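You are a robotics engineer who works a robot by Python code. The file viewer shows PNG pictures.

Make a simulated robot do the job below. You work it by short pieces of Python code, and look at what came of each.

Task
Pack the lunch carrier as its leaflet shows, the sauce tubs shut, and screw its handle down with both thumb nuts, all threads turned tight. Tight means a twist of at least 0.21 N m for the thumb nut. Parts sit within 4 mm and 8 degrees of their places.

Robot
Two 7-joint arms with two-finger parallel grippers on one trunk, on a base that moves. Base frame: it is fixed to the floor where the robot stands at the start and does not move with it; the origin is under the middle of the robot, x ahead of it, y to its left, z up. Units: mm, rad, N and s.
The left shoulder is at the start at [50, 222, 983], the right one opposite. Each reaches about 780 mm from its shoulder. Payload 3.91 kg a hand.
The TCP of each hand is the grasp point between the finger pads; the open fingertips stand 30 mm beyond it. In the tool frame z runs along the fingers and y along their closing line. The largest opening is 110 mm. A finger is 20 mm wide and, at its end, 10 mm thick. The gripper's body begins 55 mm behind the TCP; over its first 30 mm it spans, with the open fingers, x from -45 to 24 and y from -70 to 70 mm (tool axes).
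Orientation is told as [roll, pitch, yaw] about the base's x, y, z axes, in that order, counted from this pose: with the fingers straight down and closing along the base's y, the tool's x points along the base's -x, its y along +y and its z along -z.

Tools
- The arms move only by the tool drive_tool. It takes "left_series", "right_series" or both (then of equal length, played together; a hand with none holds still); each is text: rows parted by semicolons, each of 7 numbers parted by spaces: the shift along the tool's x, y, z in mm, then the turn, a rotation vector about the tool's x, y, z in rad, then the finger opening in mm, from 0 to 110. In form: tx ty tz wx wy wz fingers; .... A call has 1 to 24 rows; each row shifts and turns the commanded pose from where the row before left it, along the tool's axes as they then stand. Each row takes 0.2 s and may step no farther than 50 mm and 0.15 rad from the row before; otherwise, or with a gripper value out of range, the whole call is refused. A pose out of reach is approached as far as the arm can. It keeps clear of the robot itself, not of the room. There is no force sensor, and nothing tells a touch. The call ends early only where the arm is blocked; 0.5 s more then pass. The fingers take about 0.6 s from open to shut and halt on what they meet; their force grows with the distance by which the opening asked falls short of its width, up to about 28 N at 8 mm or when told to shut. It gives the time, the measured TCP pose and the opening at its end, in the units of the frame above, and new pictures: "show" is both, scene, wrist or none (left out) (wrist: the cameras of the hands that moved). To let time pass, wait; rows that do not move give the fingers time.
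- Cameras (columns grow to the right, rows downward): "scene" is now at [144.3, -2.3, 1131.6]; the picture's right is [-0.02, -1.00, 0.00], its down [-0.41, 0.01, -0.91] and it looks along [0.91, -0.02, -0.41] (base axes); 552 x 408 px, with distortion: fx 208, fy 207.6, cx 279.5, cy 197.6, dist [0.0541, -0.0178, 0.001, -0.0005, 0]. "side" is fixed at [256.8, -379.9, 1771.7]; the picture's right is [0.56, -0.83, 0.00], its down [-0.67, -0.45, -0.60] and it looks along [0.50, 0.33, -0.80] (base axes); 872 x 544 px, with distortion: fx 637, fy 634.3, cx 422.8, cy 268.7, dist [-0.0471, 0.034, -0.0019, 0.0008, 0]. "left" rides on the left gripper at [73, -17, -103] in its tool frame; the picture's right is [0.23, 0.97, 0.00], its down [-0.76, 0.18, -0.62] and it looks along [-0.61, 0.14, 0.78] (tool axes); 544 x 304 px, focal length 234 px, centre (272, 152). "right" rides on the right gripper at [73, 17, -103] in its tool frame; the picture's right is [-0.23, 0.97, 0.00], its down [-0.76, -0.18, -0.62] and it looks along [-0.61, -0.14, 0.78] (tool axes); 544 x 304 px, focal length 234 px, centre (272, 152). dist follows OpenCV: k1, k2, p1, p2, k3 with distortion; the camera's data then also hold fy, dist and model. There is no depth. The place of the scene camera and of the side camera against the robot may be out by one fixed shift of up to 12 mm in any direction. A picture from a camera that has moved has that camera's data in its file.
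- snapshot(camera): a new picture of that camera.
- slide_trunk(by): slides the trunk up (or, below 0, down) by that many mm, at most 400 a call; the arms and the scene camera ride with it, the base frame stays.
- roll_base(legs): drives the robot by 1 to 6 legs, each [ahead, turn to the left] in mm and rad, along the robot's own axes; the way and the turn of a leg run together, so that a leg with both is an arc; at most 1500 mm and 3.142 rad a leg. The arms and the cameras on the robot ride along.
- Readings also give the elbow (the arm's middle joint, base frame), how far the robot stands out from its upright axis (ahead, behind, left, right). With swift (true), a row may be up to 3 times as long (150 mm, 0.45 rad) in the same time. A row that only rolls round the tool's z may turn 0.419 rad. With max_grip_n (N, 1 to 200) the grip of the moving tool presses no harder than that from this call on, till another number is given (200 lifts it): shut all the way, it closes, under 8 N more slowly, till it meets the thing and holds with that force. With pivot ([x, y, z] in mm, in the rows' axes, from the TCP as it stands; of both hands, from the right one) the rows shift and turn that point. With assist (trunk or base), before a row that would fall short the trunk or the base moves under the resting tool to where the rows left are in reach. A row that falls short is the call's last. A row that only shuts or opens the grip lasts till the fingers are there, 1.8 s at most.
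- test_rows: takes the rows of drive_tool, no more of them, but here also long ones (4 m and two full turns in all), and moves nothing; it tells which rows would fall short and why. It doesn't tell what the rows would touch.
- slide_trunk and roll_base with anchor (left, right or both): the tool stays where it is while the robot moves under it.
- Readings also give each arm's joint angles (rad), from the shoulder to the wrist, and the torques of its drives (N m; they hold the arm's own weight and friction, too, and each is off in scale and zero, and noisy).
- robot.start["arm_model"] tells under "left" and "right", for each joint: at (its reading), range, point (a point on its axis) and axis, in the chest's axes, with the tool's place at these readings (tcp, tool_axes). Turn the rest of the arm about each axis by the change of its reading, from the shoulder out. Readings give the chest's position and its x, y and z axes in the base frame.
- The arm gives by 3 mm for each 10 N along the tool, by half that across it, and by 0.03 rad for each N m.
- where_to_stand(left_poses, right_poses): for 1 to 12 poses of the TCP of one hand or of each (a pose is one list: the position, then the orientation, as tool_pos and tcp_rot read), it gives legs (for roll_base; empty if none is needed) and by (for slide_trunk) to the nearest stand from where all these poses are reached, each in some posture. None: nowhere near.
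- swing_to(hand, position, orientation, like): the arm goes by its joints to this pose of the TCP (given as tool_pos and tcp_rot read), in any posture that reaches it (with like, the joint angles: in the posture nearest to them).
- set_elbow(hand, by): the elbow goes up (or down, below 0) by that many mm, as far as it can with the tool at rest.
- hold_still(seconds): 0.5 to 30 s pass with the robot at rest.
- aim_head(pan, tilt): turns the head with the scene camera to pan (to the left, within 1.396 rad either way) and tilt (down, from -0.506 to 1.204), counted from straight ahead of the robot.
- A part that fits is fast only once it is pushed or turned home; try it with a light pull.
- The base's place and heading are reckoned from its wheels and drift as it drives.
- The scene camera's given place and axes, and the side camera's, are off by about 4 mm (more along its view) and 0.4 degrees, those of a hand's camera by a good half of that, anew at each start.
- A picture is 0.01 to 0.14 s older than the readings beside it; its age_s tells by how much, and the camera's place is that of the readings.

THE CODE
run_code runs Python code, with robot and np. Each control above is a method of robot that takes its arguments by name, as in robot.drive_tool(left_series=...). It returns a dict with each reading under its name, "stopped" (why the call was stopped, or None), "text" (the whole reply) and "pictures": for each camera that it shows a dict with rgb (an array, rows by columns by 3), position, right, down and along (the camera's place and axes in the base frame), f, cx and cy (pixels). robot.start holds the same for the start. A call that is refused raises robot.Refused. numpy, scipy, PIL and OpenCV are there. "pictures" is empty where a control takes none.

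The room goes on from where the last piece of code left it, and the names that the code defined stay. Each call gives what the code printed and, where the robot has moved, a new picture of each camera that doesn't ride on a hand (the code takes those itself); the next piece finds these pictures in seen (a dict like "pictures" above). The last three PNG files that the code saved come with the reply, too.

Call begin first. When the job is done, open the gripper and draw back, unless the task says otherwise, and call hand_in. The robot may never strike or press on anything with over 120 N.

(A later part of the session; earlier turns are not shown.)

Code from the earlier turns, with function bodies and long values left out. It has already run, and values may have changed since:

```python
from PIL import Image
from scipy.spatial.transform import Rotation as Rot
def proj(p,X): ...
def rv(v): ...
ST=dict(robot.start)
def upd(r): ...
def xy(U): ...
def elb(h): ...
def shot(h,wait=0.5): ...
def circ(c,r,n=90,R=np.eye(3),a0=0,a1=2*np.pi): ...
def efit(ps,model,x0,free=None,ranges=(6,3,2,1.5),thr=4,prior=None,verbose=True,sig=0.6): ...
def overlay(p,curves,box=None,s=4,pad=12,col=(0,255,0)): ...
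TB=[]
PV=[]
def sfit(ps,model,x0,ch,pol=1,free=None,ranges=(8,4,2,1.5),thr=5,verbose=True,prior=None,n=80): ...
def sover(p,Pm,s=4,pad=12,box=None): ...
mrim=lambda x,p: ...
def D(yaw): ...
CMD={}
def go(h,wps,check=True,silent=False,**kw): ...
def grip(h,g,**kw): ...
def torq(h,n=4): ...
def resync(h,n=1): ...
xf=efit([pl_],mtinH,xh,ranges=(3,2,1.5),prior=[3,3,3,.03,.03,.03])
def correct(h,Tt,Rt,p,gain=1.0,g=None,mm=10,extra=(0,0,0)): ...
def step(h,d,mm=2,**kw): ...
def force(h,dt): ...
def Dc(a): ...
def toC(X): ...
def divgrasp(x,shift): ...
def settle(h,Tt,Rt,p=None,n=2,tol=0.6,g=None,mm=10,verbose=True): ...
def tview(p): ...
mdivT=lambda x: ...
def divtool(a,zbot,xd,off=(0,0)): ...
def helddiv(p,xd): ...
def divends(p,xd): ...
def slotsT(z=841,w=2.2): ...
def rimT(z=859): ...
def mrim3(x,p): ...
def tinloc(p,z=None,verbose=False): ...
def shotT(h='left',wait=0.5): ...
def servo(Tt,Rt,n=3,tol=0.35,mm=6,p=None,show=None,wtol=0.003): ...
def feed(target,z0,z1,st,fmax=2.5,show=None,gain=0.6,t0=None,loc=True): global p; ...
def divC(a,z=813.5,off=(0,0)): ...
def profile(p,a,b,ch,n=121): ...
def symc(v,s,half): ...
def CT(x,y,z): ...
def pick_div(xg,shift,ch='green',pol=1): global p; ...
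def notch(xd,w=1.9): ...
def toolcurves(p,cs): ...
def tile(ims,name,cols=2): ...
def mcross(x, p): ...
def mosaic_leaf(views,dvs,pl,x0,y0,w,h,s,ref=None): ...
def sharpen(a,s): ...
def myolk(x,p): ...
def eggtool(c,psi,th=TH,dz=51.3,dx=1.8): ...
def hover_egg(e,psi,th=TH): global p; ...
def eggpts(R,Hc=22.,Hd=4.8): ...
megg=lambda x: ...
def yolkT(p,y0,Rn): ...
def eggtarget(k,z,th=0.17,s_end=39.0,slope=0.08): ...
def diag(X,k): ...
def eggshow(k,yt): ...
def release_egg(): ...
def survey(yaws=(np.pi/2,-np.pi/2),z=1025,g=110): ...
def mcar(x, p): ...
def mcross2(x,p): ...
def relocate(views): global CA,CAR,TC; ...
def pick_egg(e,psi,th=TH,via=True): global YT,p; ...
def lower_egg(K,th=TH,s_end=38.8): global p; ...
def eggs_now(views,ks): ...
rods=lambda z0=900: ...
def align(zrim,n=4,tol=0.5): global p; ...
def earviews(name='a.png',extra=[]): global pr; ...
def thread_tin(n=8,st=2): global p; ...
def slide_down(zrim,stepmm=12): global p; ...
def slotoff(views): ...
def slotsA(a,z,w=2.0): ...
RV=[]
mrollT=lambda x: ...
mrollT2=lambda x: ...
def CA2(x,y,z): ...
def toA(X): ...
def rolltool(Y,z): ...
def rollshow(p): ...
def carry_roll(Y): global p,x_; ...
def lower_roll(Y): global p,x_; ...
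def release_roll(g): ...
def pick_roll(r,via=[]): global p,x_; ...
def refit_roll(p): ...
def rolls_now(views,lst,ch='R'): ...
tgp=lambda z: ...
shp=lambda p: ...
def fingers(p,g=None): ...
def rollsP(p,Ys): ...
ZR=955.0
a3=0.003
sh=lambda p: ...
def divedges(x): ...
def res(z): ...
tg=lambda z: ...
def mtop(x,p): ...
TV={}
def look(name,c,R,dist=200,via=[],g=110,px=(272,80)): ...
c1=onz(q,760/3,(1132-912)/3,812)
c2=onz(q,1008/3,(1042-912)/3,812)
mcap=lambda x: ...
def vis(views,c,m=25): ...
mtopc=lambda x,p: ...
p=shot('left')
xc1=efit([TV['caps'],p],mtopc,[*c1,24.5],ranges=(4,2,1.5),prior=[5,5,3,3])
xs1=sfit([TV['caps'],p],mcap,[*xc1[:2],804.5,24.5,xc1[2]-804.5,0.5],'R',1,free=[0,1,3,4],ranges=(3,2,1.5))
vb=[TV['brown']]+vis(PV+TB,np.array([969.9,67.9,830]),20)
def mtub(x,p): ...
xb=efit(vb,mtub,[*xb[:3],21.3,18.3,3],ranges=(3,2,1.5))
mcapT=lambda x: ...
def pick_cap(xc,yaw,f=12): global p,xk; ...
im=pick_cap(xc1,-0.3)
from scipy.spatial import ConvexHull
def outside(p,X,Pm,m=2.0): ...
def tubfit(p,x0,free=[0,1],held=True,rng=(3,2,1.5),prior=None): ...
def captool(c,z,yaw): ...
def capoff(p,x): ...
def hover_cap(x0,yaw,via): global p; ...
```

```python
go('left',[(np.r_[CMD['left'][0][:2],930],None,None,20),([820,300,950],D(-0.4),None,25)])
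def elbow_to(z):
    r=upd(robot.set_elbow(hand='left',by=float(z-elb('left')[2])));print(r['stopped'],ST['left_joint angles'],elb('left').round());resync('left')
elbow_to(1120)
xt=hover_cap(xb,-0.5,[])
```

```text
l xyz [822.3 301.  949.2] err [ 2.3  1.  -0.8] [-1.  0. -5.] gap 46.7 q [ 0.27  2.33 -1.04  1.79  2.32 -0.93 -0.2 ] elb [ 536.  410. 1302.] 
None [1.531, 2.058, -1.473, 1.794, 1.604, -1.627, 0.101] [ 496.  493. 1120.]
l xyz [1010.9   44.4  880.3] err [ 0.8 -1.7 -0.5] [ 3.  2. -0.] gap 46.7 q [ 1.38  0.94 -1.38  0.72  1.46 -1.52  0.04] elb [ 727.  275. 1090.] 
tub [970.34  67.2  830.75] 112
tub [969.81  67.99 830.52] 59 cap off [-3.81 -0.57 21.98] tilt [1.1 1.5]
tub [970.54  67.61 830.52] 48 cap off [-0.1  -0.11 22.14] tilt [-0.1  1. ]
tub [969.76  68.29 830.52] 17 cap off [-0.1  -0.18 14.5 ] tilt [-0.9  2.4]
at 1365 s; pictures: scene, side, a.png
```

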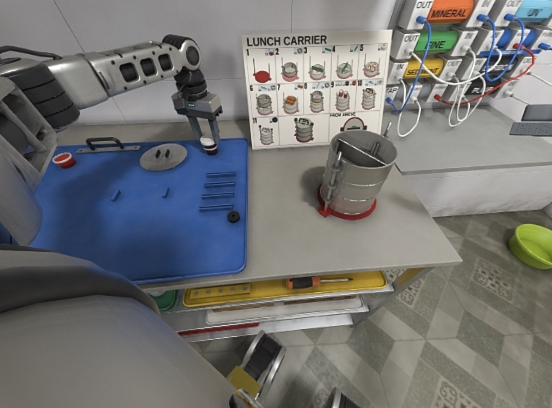

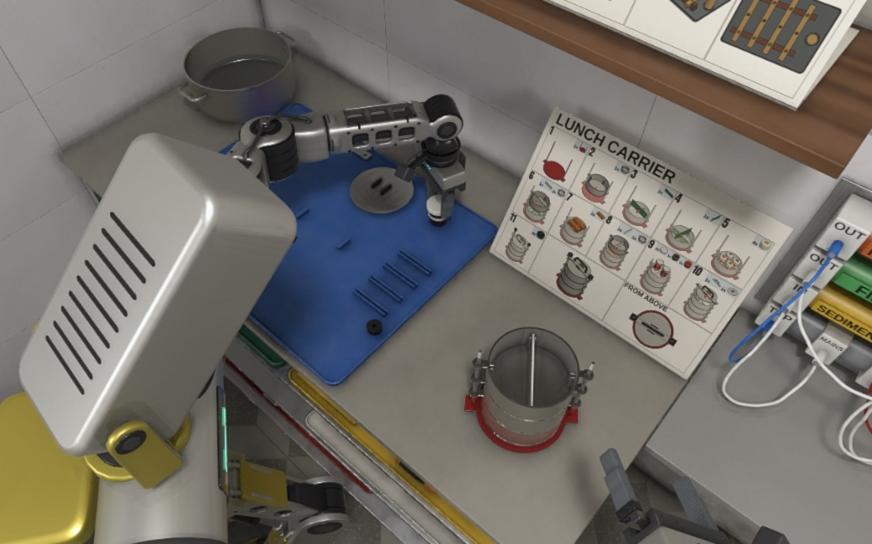

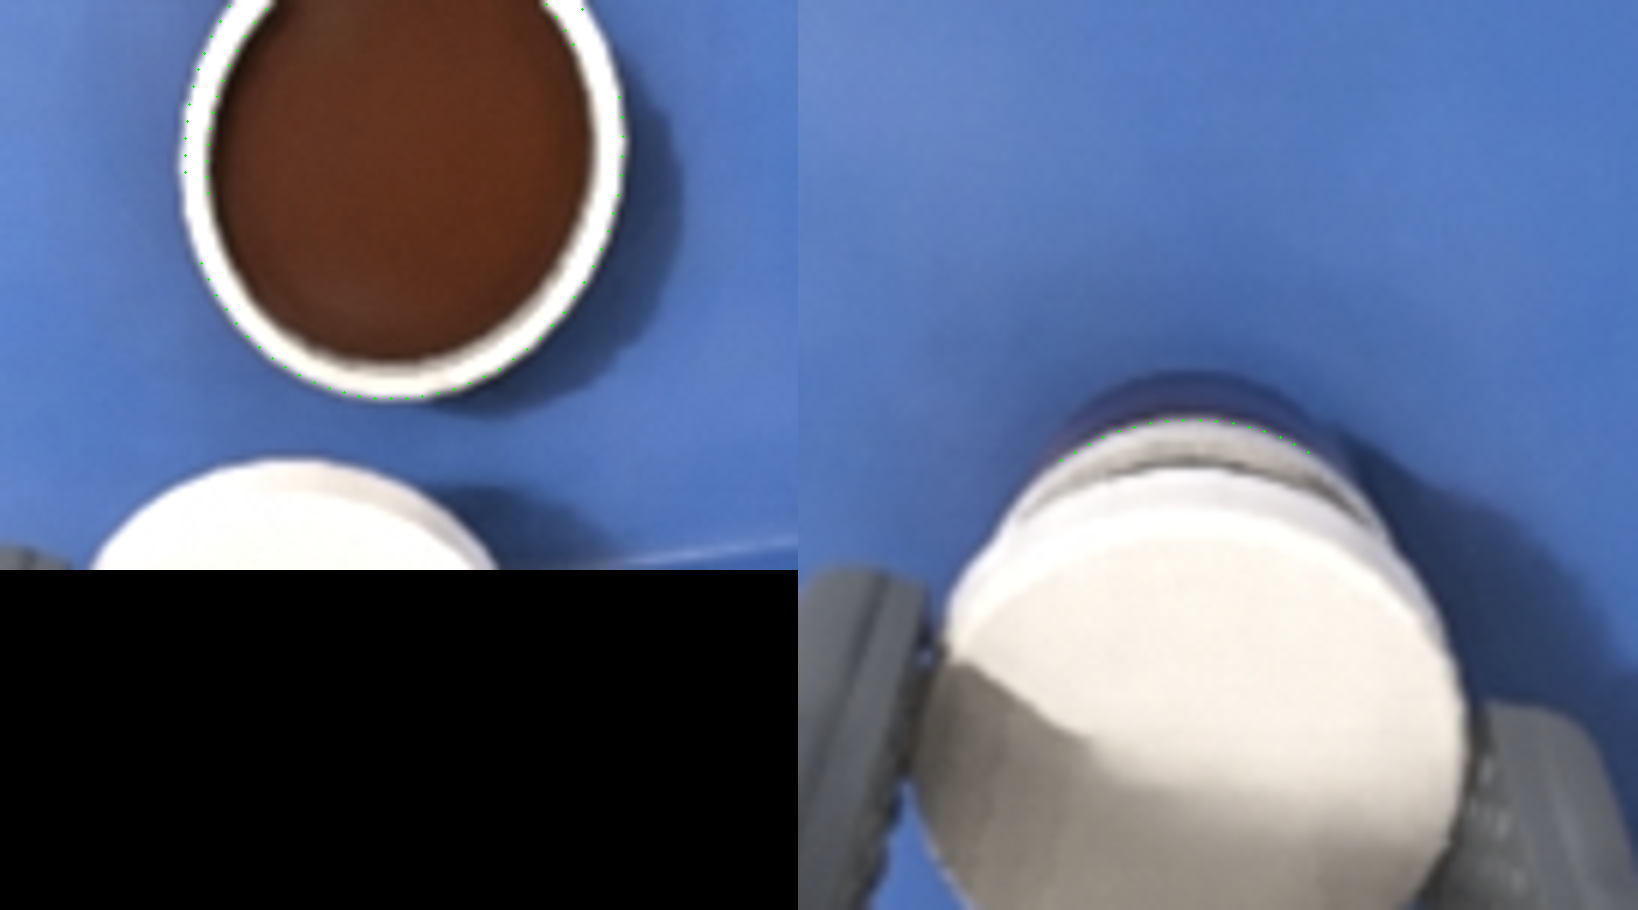

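```python
def mfoot(x,p,ch='B'):
    d=p['position']-x[:3];a=np.arctan2(d[1],d[0]);return [(*circ(x[:3],x[3],40,a0=a-0.95,a1=a+0.95),ch,-1)]
def press_cap(xt,yaw,zs,fmax=4,ch='B'):
    global p,t0c,foot0,xf
    if zs[0]>5:
        xf=efit([p],lambda x,p:mfoot(x,p,ch),[*xt[:2],804.5,19],free=[0,1,3],ranges=(4,2,1.5),prior=[0.3,0.3,1,3]);foot0=xf[:2]-xt[:2];t0c=torq('left',3)
    z0=capoff(p,xt)[2]
    for z in zs:
        c=np.r_[xf[:2]-foot0,xt[2]];T,R=captool(c,xt[2]+z,yaw);e=T-p['T'];e[2]=0;w=Rot.from_matrix(R@p['R'].T).as_rotvec()
        go('left',[(CMD['left'][0]+0.6*e+[0,0,z-z0],rv(0.4*w)@CMD['left'][1],None,2)],check=False,silent=True);z0=z
        F=force('left',torq('left',2)-t0c);p=shot('left',0)
        try: xf=efit([p],lambda x,p:mfoot(x,p,ch),xf,free=[0,1],ranges=(2,1.5),verbose=False,prior=[2,2,1,1])
        except Exception as ex: pass
        print('z %.1f'%z,'off',capoff(p,np.r_[xf[:2]-foot0,xt[2]]).round(1),'F',(p['R'].T@F*[1,1,-1]).round(1),'gap',p['gap'])
        if F[2]>fmax: break
    tile([overlay(p,mfoot(xf,p),box=(215,10,335,140),s=7)],'a.png',2)
press_cap(xt,-0.5,[10,6,3,1.5,0.5,-0.5,-1.5,-2.5,-3.5,-4.5,-5.5,-6.5,-7.5])
```

```text
fit [969.77, 68.24, 804.5, 19.003] n 39 med|r| 0.11 inl 1.00
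z 10.0 off [-0.4  0.8 10.5] F [-0.2 -0.   0. ] gap 46.7
z 6.0 off [-1.1 -0.2  4.9] F [ 0.1  0.1 -0.2] gap 46.7
z 3.0 off [0.5 0.6 2.8] F [-0.2 -0.2 -0.1] gap 46.7
z 1.5 off [ 0.1 -0.4  0.8] F [-0.1 -0.1  0.1] gap 46.7
z 0.5 off [ 0.2 -0.3  0.4] F [-0.3 -0.1 -0.4] gap 46.7
z -0.5 off [ 0.2  0.2 -1.2] F [ 0.   0.1 -0.2] gap 46.7
z -1.5 off [ 0.3  0.1 -1.9] F [-0.2 -0.1  0.2] gap 46.7
z -2.5 off [ 0.3  0.2 -1.9] F [-0.3 -0.1 -0.1] gap 46.7
z -3.5 off [ 0.1  0.4 -3.4] F [-0.3 -0.3 -0.1] gap 46.7
z -4.5 off [ 0.  -0.6 -4.2] F [0.1 0.3 1.2] gap 46.7
z -5.5 off [ 0.3  0.4 -5.1] F [-0.3 -0.2 -0.3] gap 46.7
z -6.5 off [ 0.2  0.5 -6.8] F [-0.2 -0.  -0. ] gap 46.7
z -7.5 off [ 0.9 -0.1 -5.6] F [0.4 0.5 2.4] gap 46.7
at 1387 s; pictures: scene, side, a.png
```

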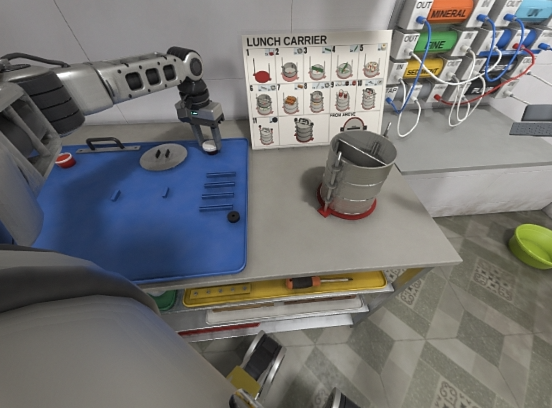

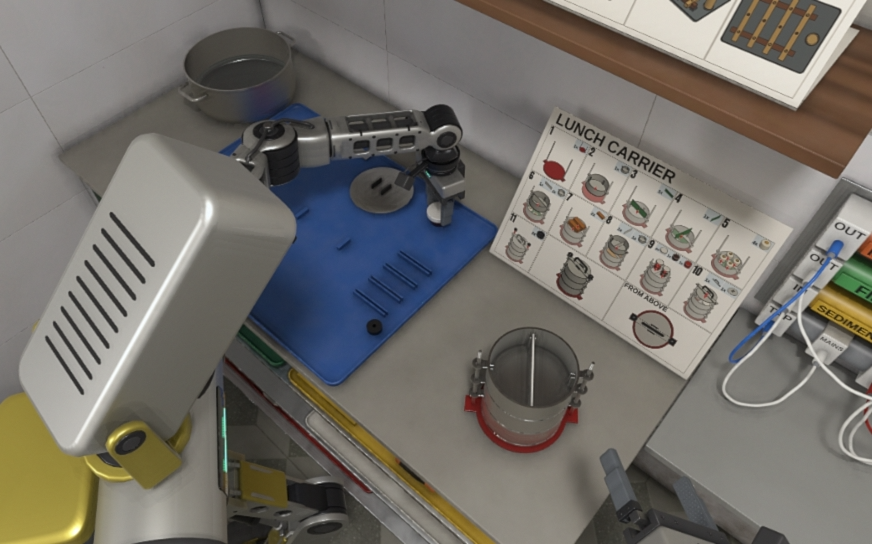

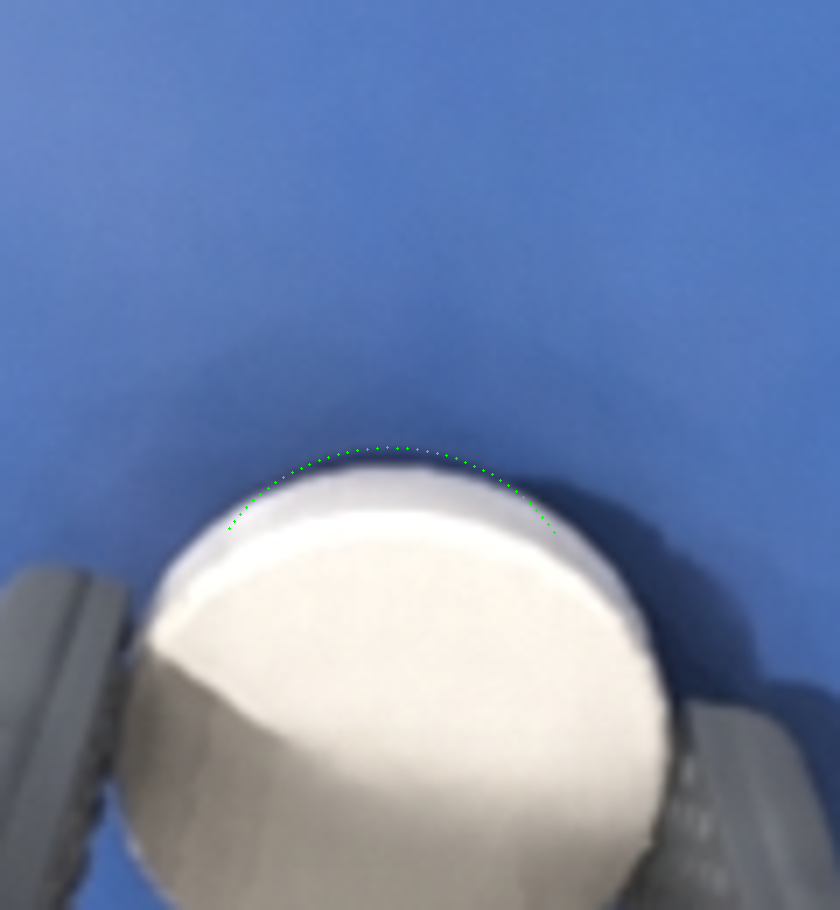

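```python
def push(n,fmax,t0,st=1.0,nr=2):
    global p
    for i in range(n):
        step('left',[0,0,-st],mm=abs(st));F=force('left',torq('left',nr)-t0);p=shot('left',0)
        print('cmd %.1f z %.1f fk %.1f'%(CMD['left'][0][2],p['T'][2],p['Tfk'][2]),'F',F.round(1),'gap',p['gap'])
        if abs(F[2])>fmax: break
pa=p
push(8,12,t0c)
tile([overlay(q,[],box=(215,10,335,140),s=7) for q in(pa,p)],'a.png',2)
```

```text
cmd 852.5 z 855.3 fk 854.1 F [0.  0.5 4.4] gap 46.7
cmd 851.5 z 855.3 fk 854.7 F [-1.9  0.8  6.1] gap 46.7
cmd 850.5 z 855.2 fk 855.5 F [-0.6  0.7  8.1] gap 46.7
cmd 849.5 z 854.2 fk 854.7 F [-0.5  0.9  9.8] gap 47.0
cmd 848.5 z 853.7 fk 853.7 F [-0.8  0.9 10.7] gap 47.2
cmd 847.5 z 852.1 fk 853.8 F [ 1.  -0.4 11. ] gap 47.0
cmd 846.5 z 852.0 fk 853.5 F [-0.8 -0.2 10.9] gap 46.9
cmd 845.5 z 850.6 fk 852.3 F [ 0.6 -0.3 11.7] gap 46.9
at 1398 s; pictures: scene, side, a.png
```

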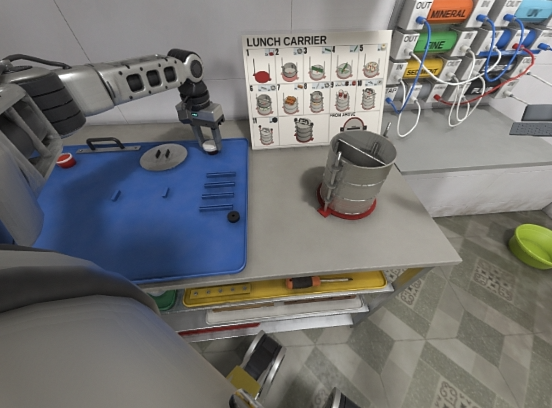

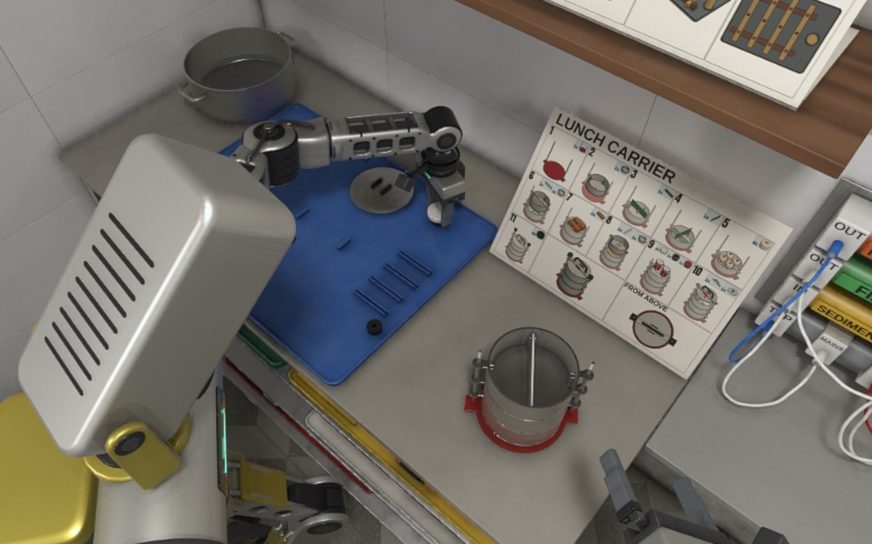

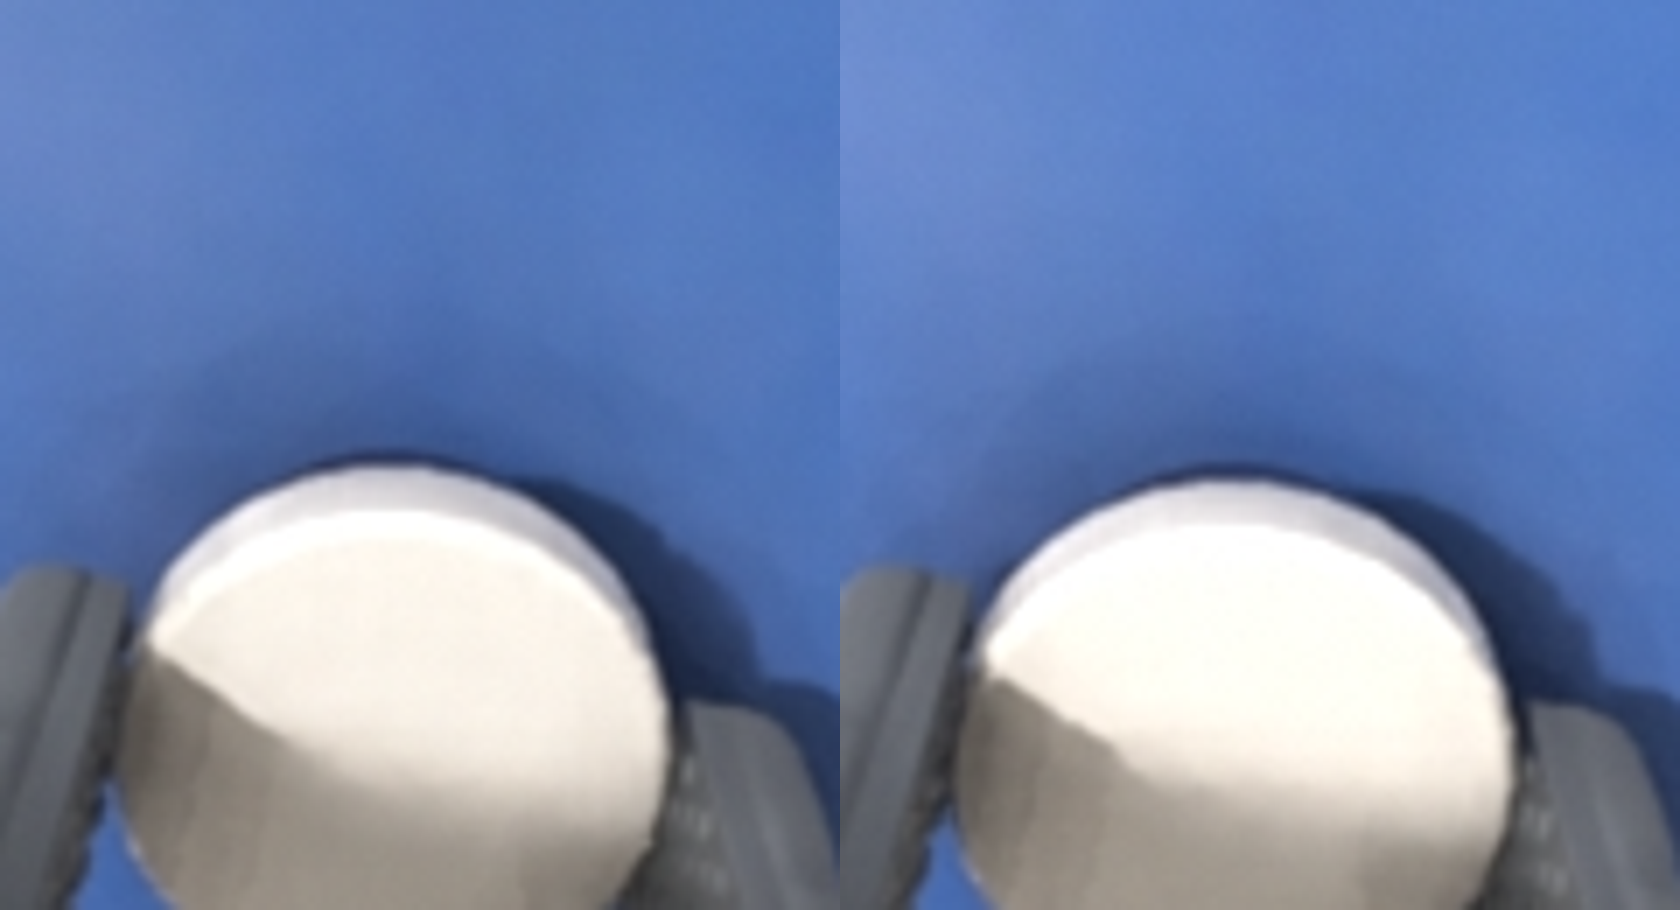

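```python
ims=[overlay(p,[],box=(225,40,325,130),s=6)]
step('left',[0,0,5],mm=2)
for i in range(3):
    step('left',[0,0,2],mm=1);F=force('left',torq('left',2)-t0c);p=shot('left',0);print('z %.1f'%p['T'][2],F.round(1),p['gap']);ims.append(overlay(p,[],box=(225,40,325,130),s=6))
tile(ims,'a.png',2)
```

```text
z 852.8 [ 0.1 -0.6 -0.4] 46.9
z 854.2 [ 0.1 -0.2 -0.4] 46.9
z 856.8 [-0.1 -0.2  0.1] 46.9
at 1404 s; pictures: scene, side, a.png
```

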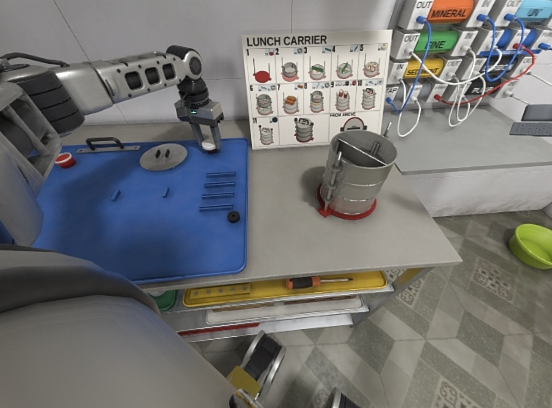

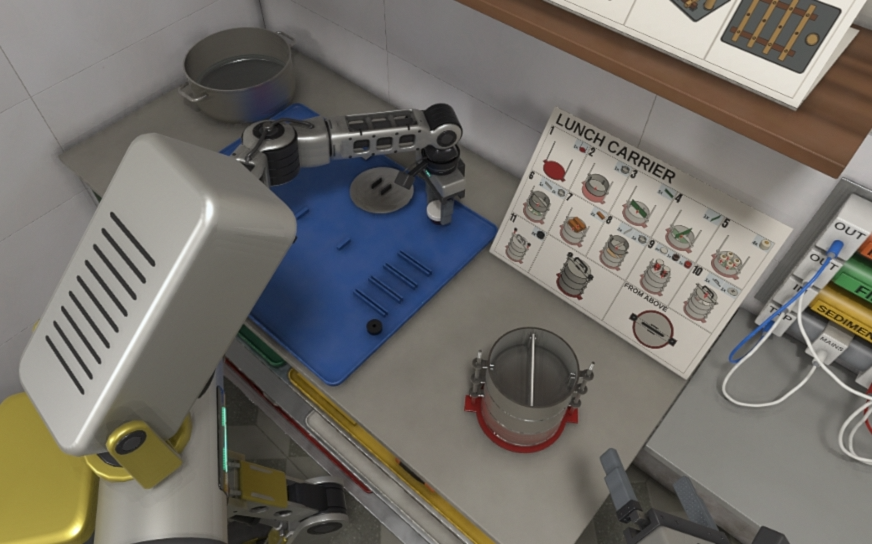

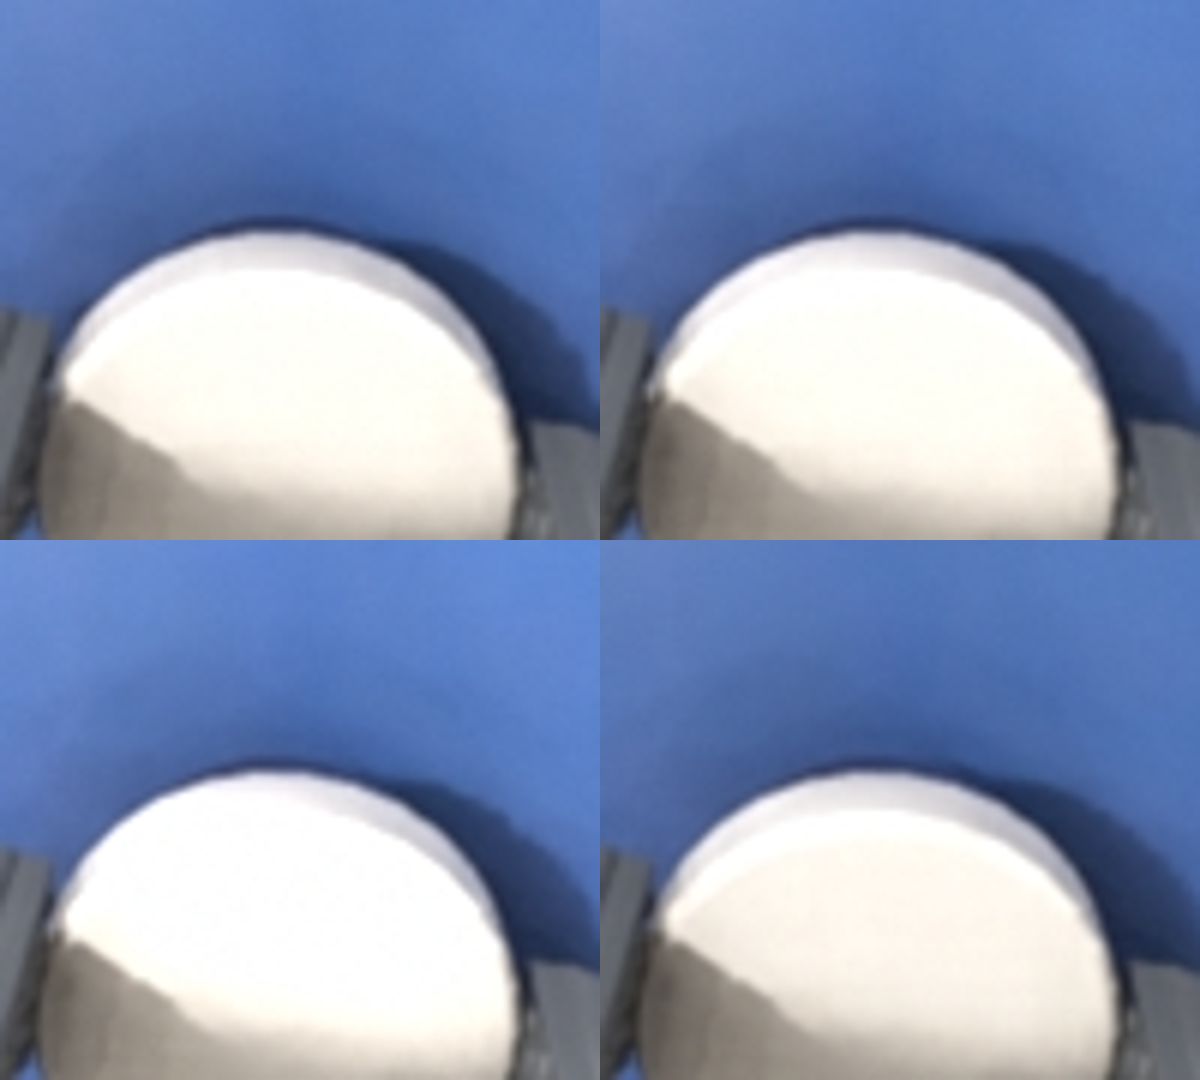

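```python
step('left',[0,0,8],mm=2);p=shot('left');ims=[overlay(p,[],box=(225,40,325,130),s=6)]
step('left',[0,0,-10],mm=2);t0=torq('left',2);push(6,1.0,t0)
grip('left',62);step('left',[0,0,25],mm=8);p=shot('left')
y=sfit([p],mcap,[*xt[:2],824.2,24.03,8.9,0.5],'R',1,free=[0,1,2],ranges=(5,3,2,1.5));ims.append(sover(p,mcap(y),s=6))
go('left',[(CMD['left'][0],None,10)],check=False,silent=True,max_grip_n=200)
p=shot('left');p=settle('left',np.r_[y[:2],y[2]+8.9+30+3],D(-0.5),p,n=1)
t0=torq('left',3);push(16,18,t0);ims.append(overlay(p,[],box=(225,40,325,130),s=6))
step('left',[0,0,10],mm=3);step('left',[0,0,15],mm=8);grip('left',64);p=shot('left')
y2=sfit([p],mcap,y,'R',1,free=[0,1,2],ranges=(5,3,2,1.5));ims.append(sover(p,mcap(y2),s=6))
tile(ims,'a.png',2)
```

```text
cmd 853.5 z 853.8 fk 855.3 F [-0.1  0.2  0.6] gap 46.9
cmd 852.5 z 852.3 fk 853.5 F [-0.1  0.2  0.5] gap 46.9
cmd 851.5 z 851.6 fk 852.5 F [0.  0.3 0.7] gap 46.9
cmd 850.5 z 851.4 fk 852.2 F [0.3 0.1 2.9] gap 46.9
gap 61.8 
sfit [970.764, 67.036, 824.084, 24.03, 8.9, 0.5] n 80 med|r| 0.12 inl 0.99
settled, lacks [ 0.23  0.18 -0.05] [ 0.4  0.  -1.8]
cmd 865.2 z 864.7 fk 866.3 F [-0.1 -0.2 -0.3] gap 10.5
cmd 864.2 z 863.2 fk 864.6 F [-0.1  0.   0. ] gap 10.5
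cmd 863.2 z 862.7 fk 864.5 F [0.1 0.2 1.3] gap 10.5
cmd 862.2 z 862.2 fk 864.1 F [0.3 0.2 2.6] gap 10.5
cmd 861.2 z 862.5 fk 864.2 F [0.1 0.4 4.4] gap 10.5
cmd 860.2 z 862.4 fk 863.5 F [-0.   0.6  6.2] gap 10.5
cmd 859.2 z 862.4 fk 862.7 F [-0.2  0.9  8.4] gap 10.5
cmd 858.2 z 862.3 fk 862.8 F [-0.6  1.  10. ] gap 10.5
cmd 857.2 z 862.6 fk 862.0 F [-0.7  1.4 12.3] gap 10.5
cmd 856.2 z 862.6 fk 862.3 F [-0.8  1.4 13.6] gap 10.5
cmd 855.2 z 863.3 fk 862.3 F [-0.8  1.1 13.7] gap 10.5
cmd 854.2 z 863.3 fk 862.8 F [-1.   1.6 15.3] gap 10.5
cmd 853.2 z 863.5 fk 862.1 F [-1.4  0.5 17.3] gap 10.5
cmd 852.2 z 862.5 fk 864.0 F [-1.9  0.6 20.7] gap 10.5
gap 63.8 
sfit [969.536, 66.255, 823.8, 24.03, 8.9, 0.5] n 80 med|r| 0.12 inl 1.00
at 1442 s; pictures: scene, side, a.png
```

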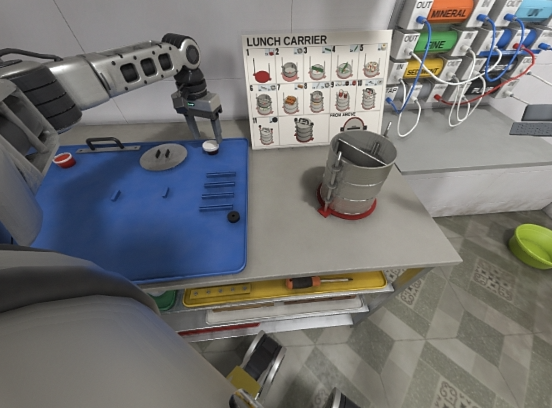

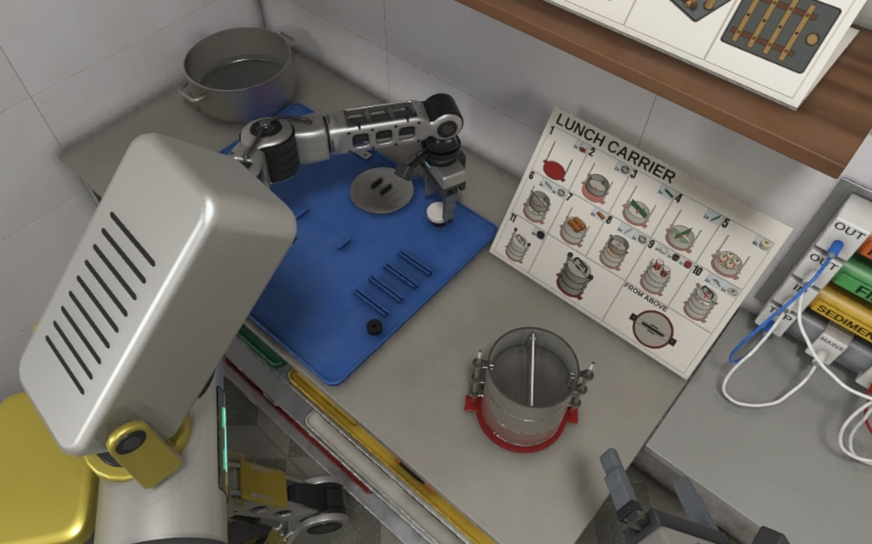

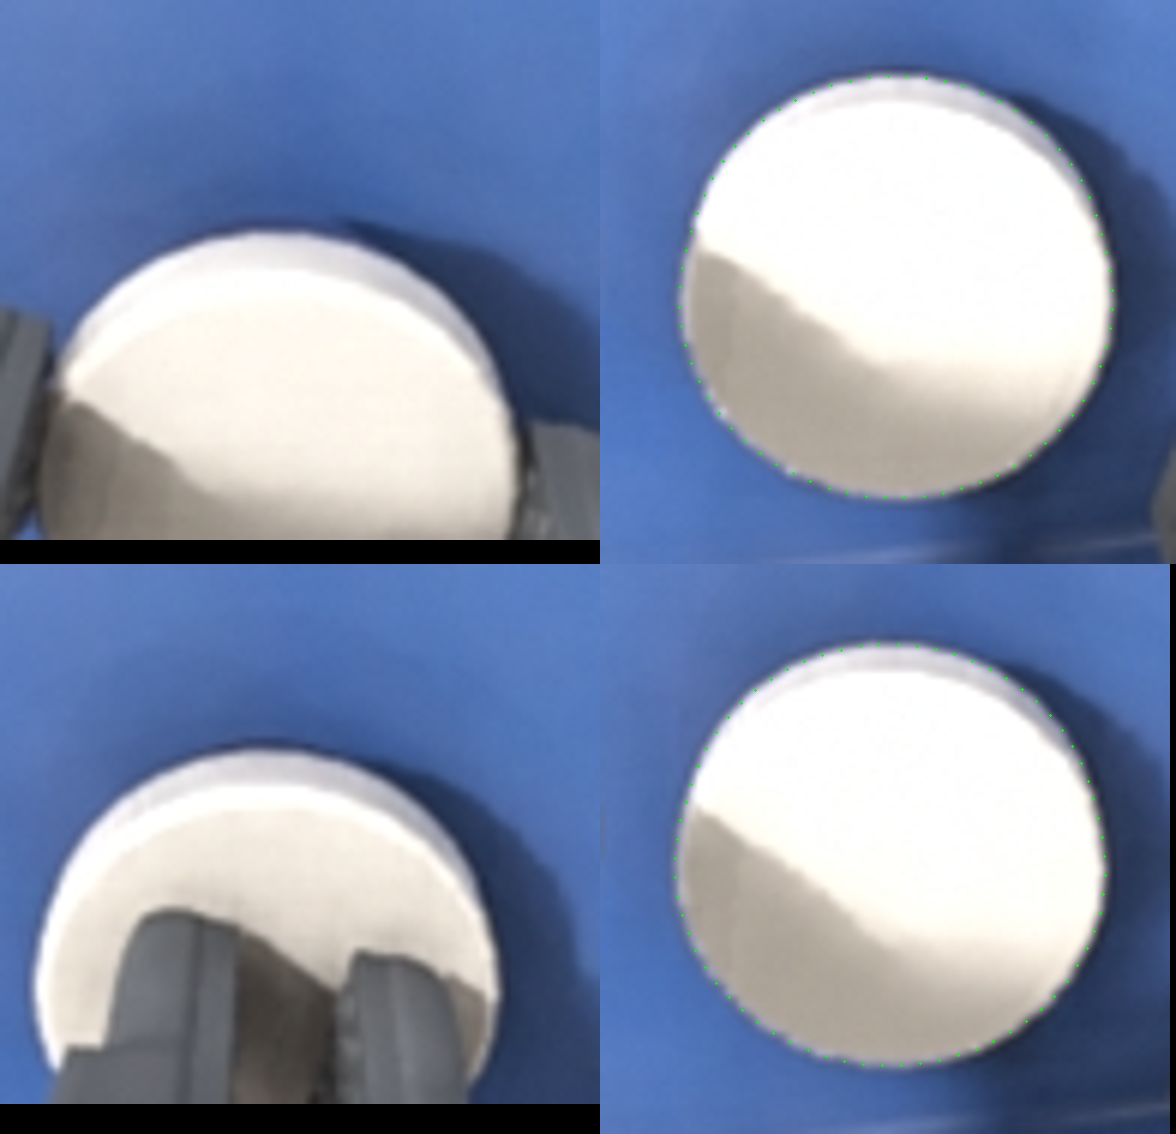

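```python
def pick_shut(y,yaw,f=12):
    global p,xk
    R=D(yaw);p=shot('left');y=sfit([p],mcap,y,'R',1,free=[0,1,2],ranges=(5,3,2,1.5),prior=[3,3,0.7,1,1,1])
    for i in range(4):
        l=p['R'].T@(y[:3]-p['T']);print('in tool',l)
        if abs(l[0])<0.6 and abs(l[1])<0.8 and abs(l[2]-25.5)<1 or i==3: break
        correct('left',y[:3]+[0,0,25.5],R,p,gain=1 if i==0 else 0.7,mm=5);p=shot('left');y=sfit([p],mcap,y,'R',1,free=[0,1,2],ranges=(3,2,1.5),prior=[2,2,0.7,1,1,1],verbose=False)
    grip('left',0,max_grip_n=f);upd(robot.hold_still(seconds=0.7));print(ST['left_finger_gap'])
    step('left',[0,0,10],mm=3);step('left',[0,0,20],mm=8);p=shot('left')
    xk=sfit([tview(p)],mcapT,[l[0],0,l[2],0,0,0,24.03,8.9],'R',1,free=[0,1,2],ranges=(3,2,1.5),prior=[2,0.5,1,1,1,1,1,1])
    return sover(tview(p),mcapT(xk),s=6,pad=25)
HT_=19.4
def tubtool(X,z): R=Dc(0);return CT(X,0,z)-R@[xk[0],0,xk[2]+HT_],R
tubshow=lambda p:toC(p['T']+p['R']@[xk[0],0,xk[2]+HT_])
def carry_tub(X,via):
    global p
    Tt,Rt=tubtool(X,1005)
    go('left',via+[(xy([800,10,1052]),D(-0.9),None,15),(Tt,Rt,None,15)],rad=0.07)
    resync('left');Tt,Rt=tubtool(X,ZR+6);go('left',[(Tt,Rt,None,12)]);p=servo(Tt,Rt,n=2,show=tubshow,tol=0.5,wtol=0.01)
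im=pick_shut(y2,-0.5)
carry_tub(30,[(np.r_[CMD['left'][0][:2],930],None,None,12),([880,20,1000],None,None,15)])
tile([im,overlay(p,rimT(ZR)+[divC(np.pi/2+a3,ZR-45.7)],box=(120,0,440,210),s=4)],'a.png',2)
```

```text
sfit [969.551, 66.317, 823.801, 24.03, 8.9, 0.5] n 83 med|r| 0.12 inl 1.00
in tool [ 0.23 -1.79 53.22]
in tool [-0.14  0.74 25.13]
gap 46.6 
46.6
sfit [-0.132, -0.123, 25.128, 0.0, 0.0, 0.0, 24.03, 8.9] n 46 med|r| 0.12 inl 0.98
l xyz [ 716.9 -297.2 1047.5] err [-2.8  0.1 -2. ] [ 2. -6. -3.] gap 46.6 q [ 1.77  0.25 -1.46  1.06  1.66 -1.81  0.5 ] elb [ 703.   80. 1172.] 
l xyz [ 718.8 -296.  1006.8] err [-0.9  1.3  1.3] [-3.  6.  0.] gap 46.6 q [ 1.69  0.29 -1.49  1.12  1.63 -1.72  0.52] elb [ 704.   87. 1150.] 
  lacks [-0.61 -0.97 -1.01] [ 2.7 -5.   2.1] d [-1.45  1.25  0.45] [ 30.61   0.71 962.01]
  lacks [ 0.11 -0.03  0.46] [5.  1.5 1.3] d [-2.03  1.   -0.22] [ 30.12  -0.01 960.55]
tile scaled 0.9624639076034649
at 1462 s; pictures: scene, side, a.png
```

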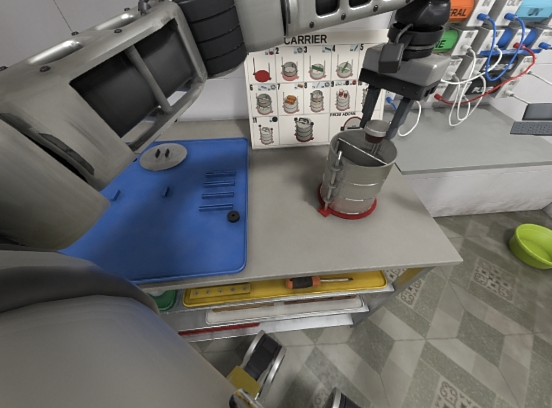

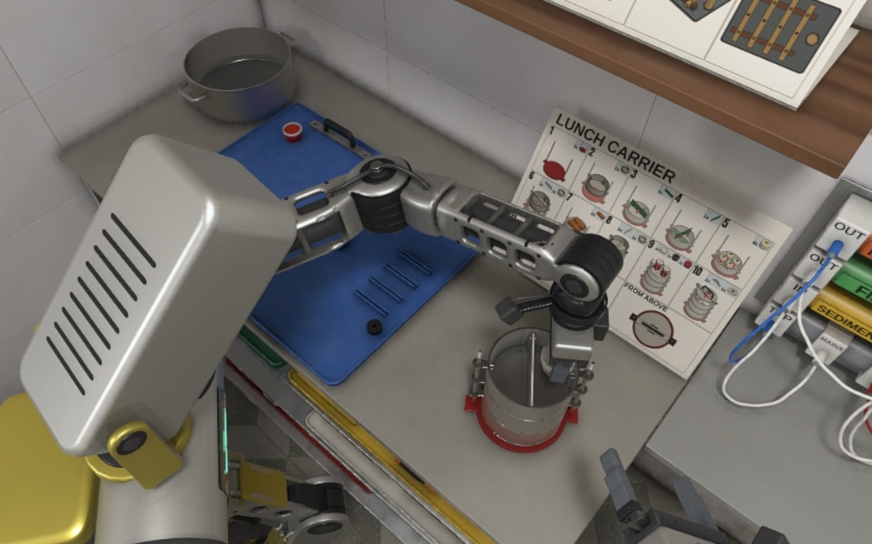

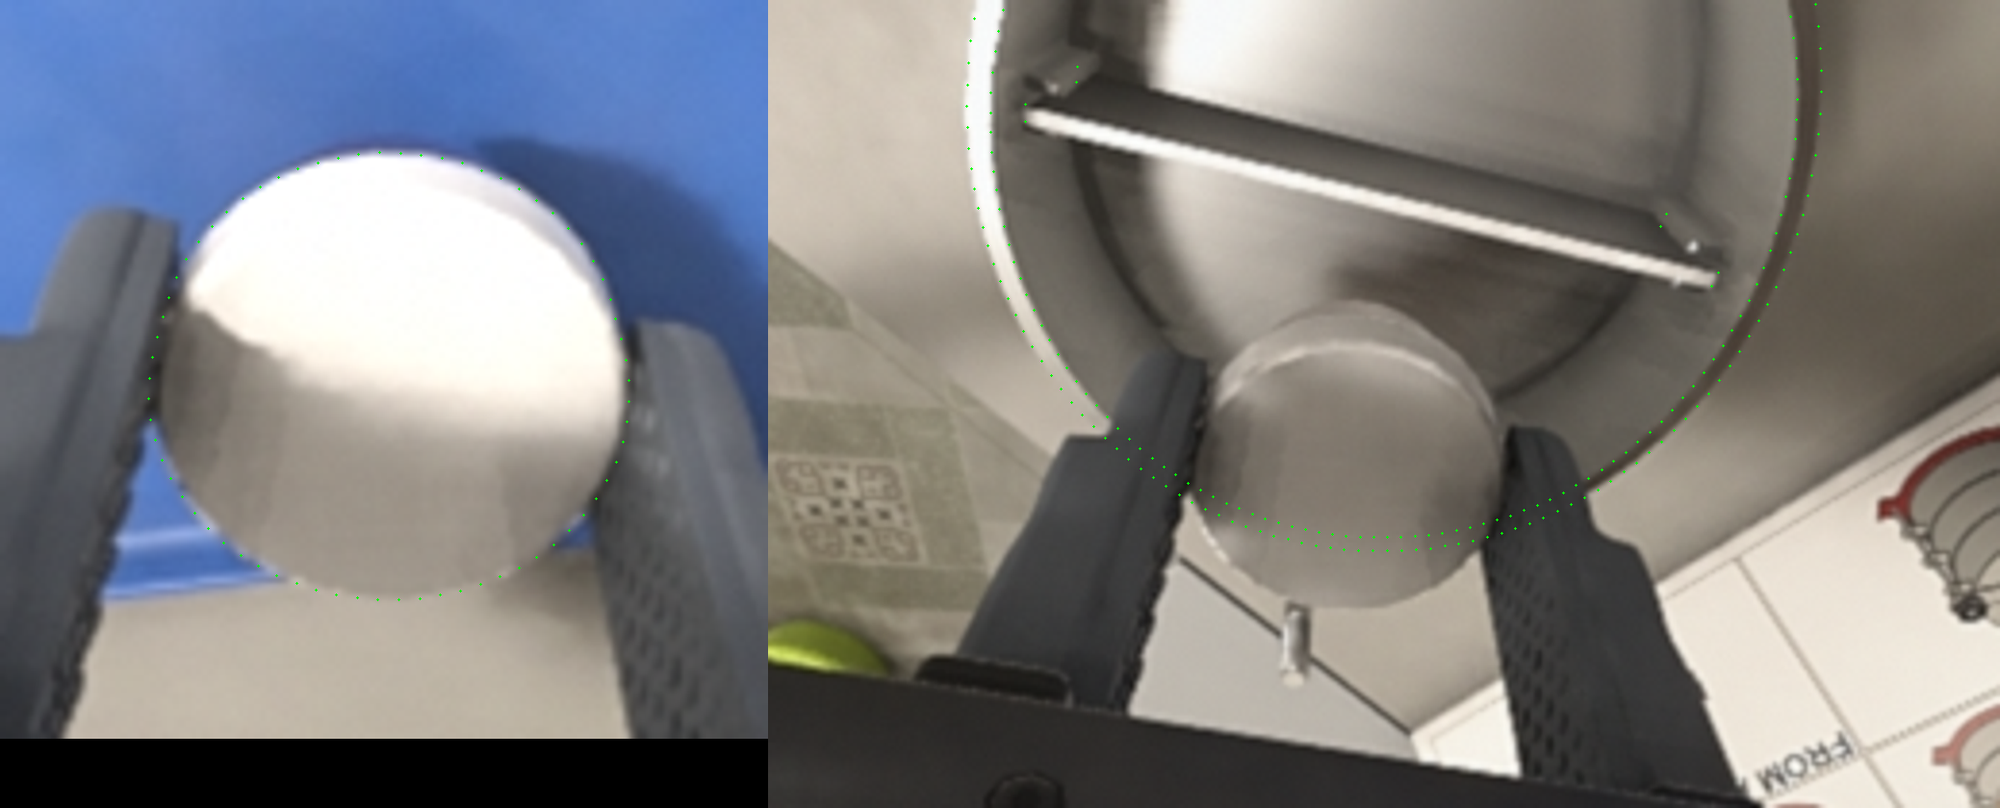

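```python
pr=shot('right',0);d=tinloc(pr);pr['position']=pr['position']-d
def tubcurves(p,x=None):
    x=xk if x is None else x;R=p['R']@rv(x[3:6]);c=p['T']+p['R']@x[:3]
    return [circ(c,24,50,R),circ(c-8.9*R[:,2],24,50,R),circ(c+HT_*R[:,2],19,40,R)]
tile([overlay(pr,tubcurves(p),box=(190,20,300,120),s=8),overlay(pr,[],box=(190,20,300,120),s=8),overlay(p,tubcurves(p),box=(215,55,335,175),s=7),np.array(Image.fromarray(seen['scene']['rgb']).crop((345,100,410,160)).resize((910,840),Image.BICUBIC))],'a.png',2)
```

```text
at 1462 s; pictures: a.png
```

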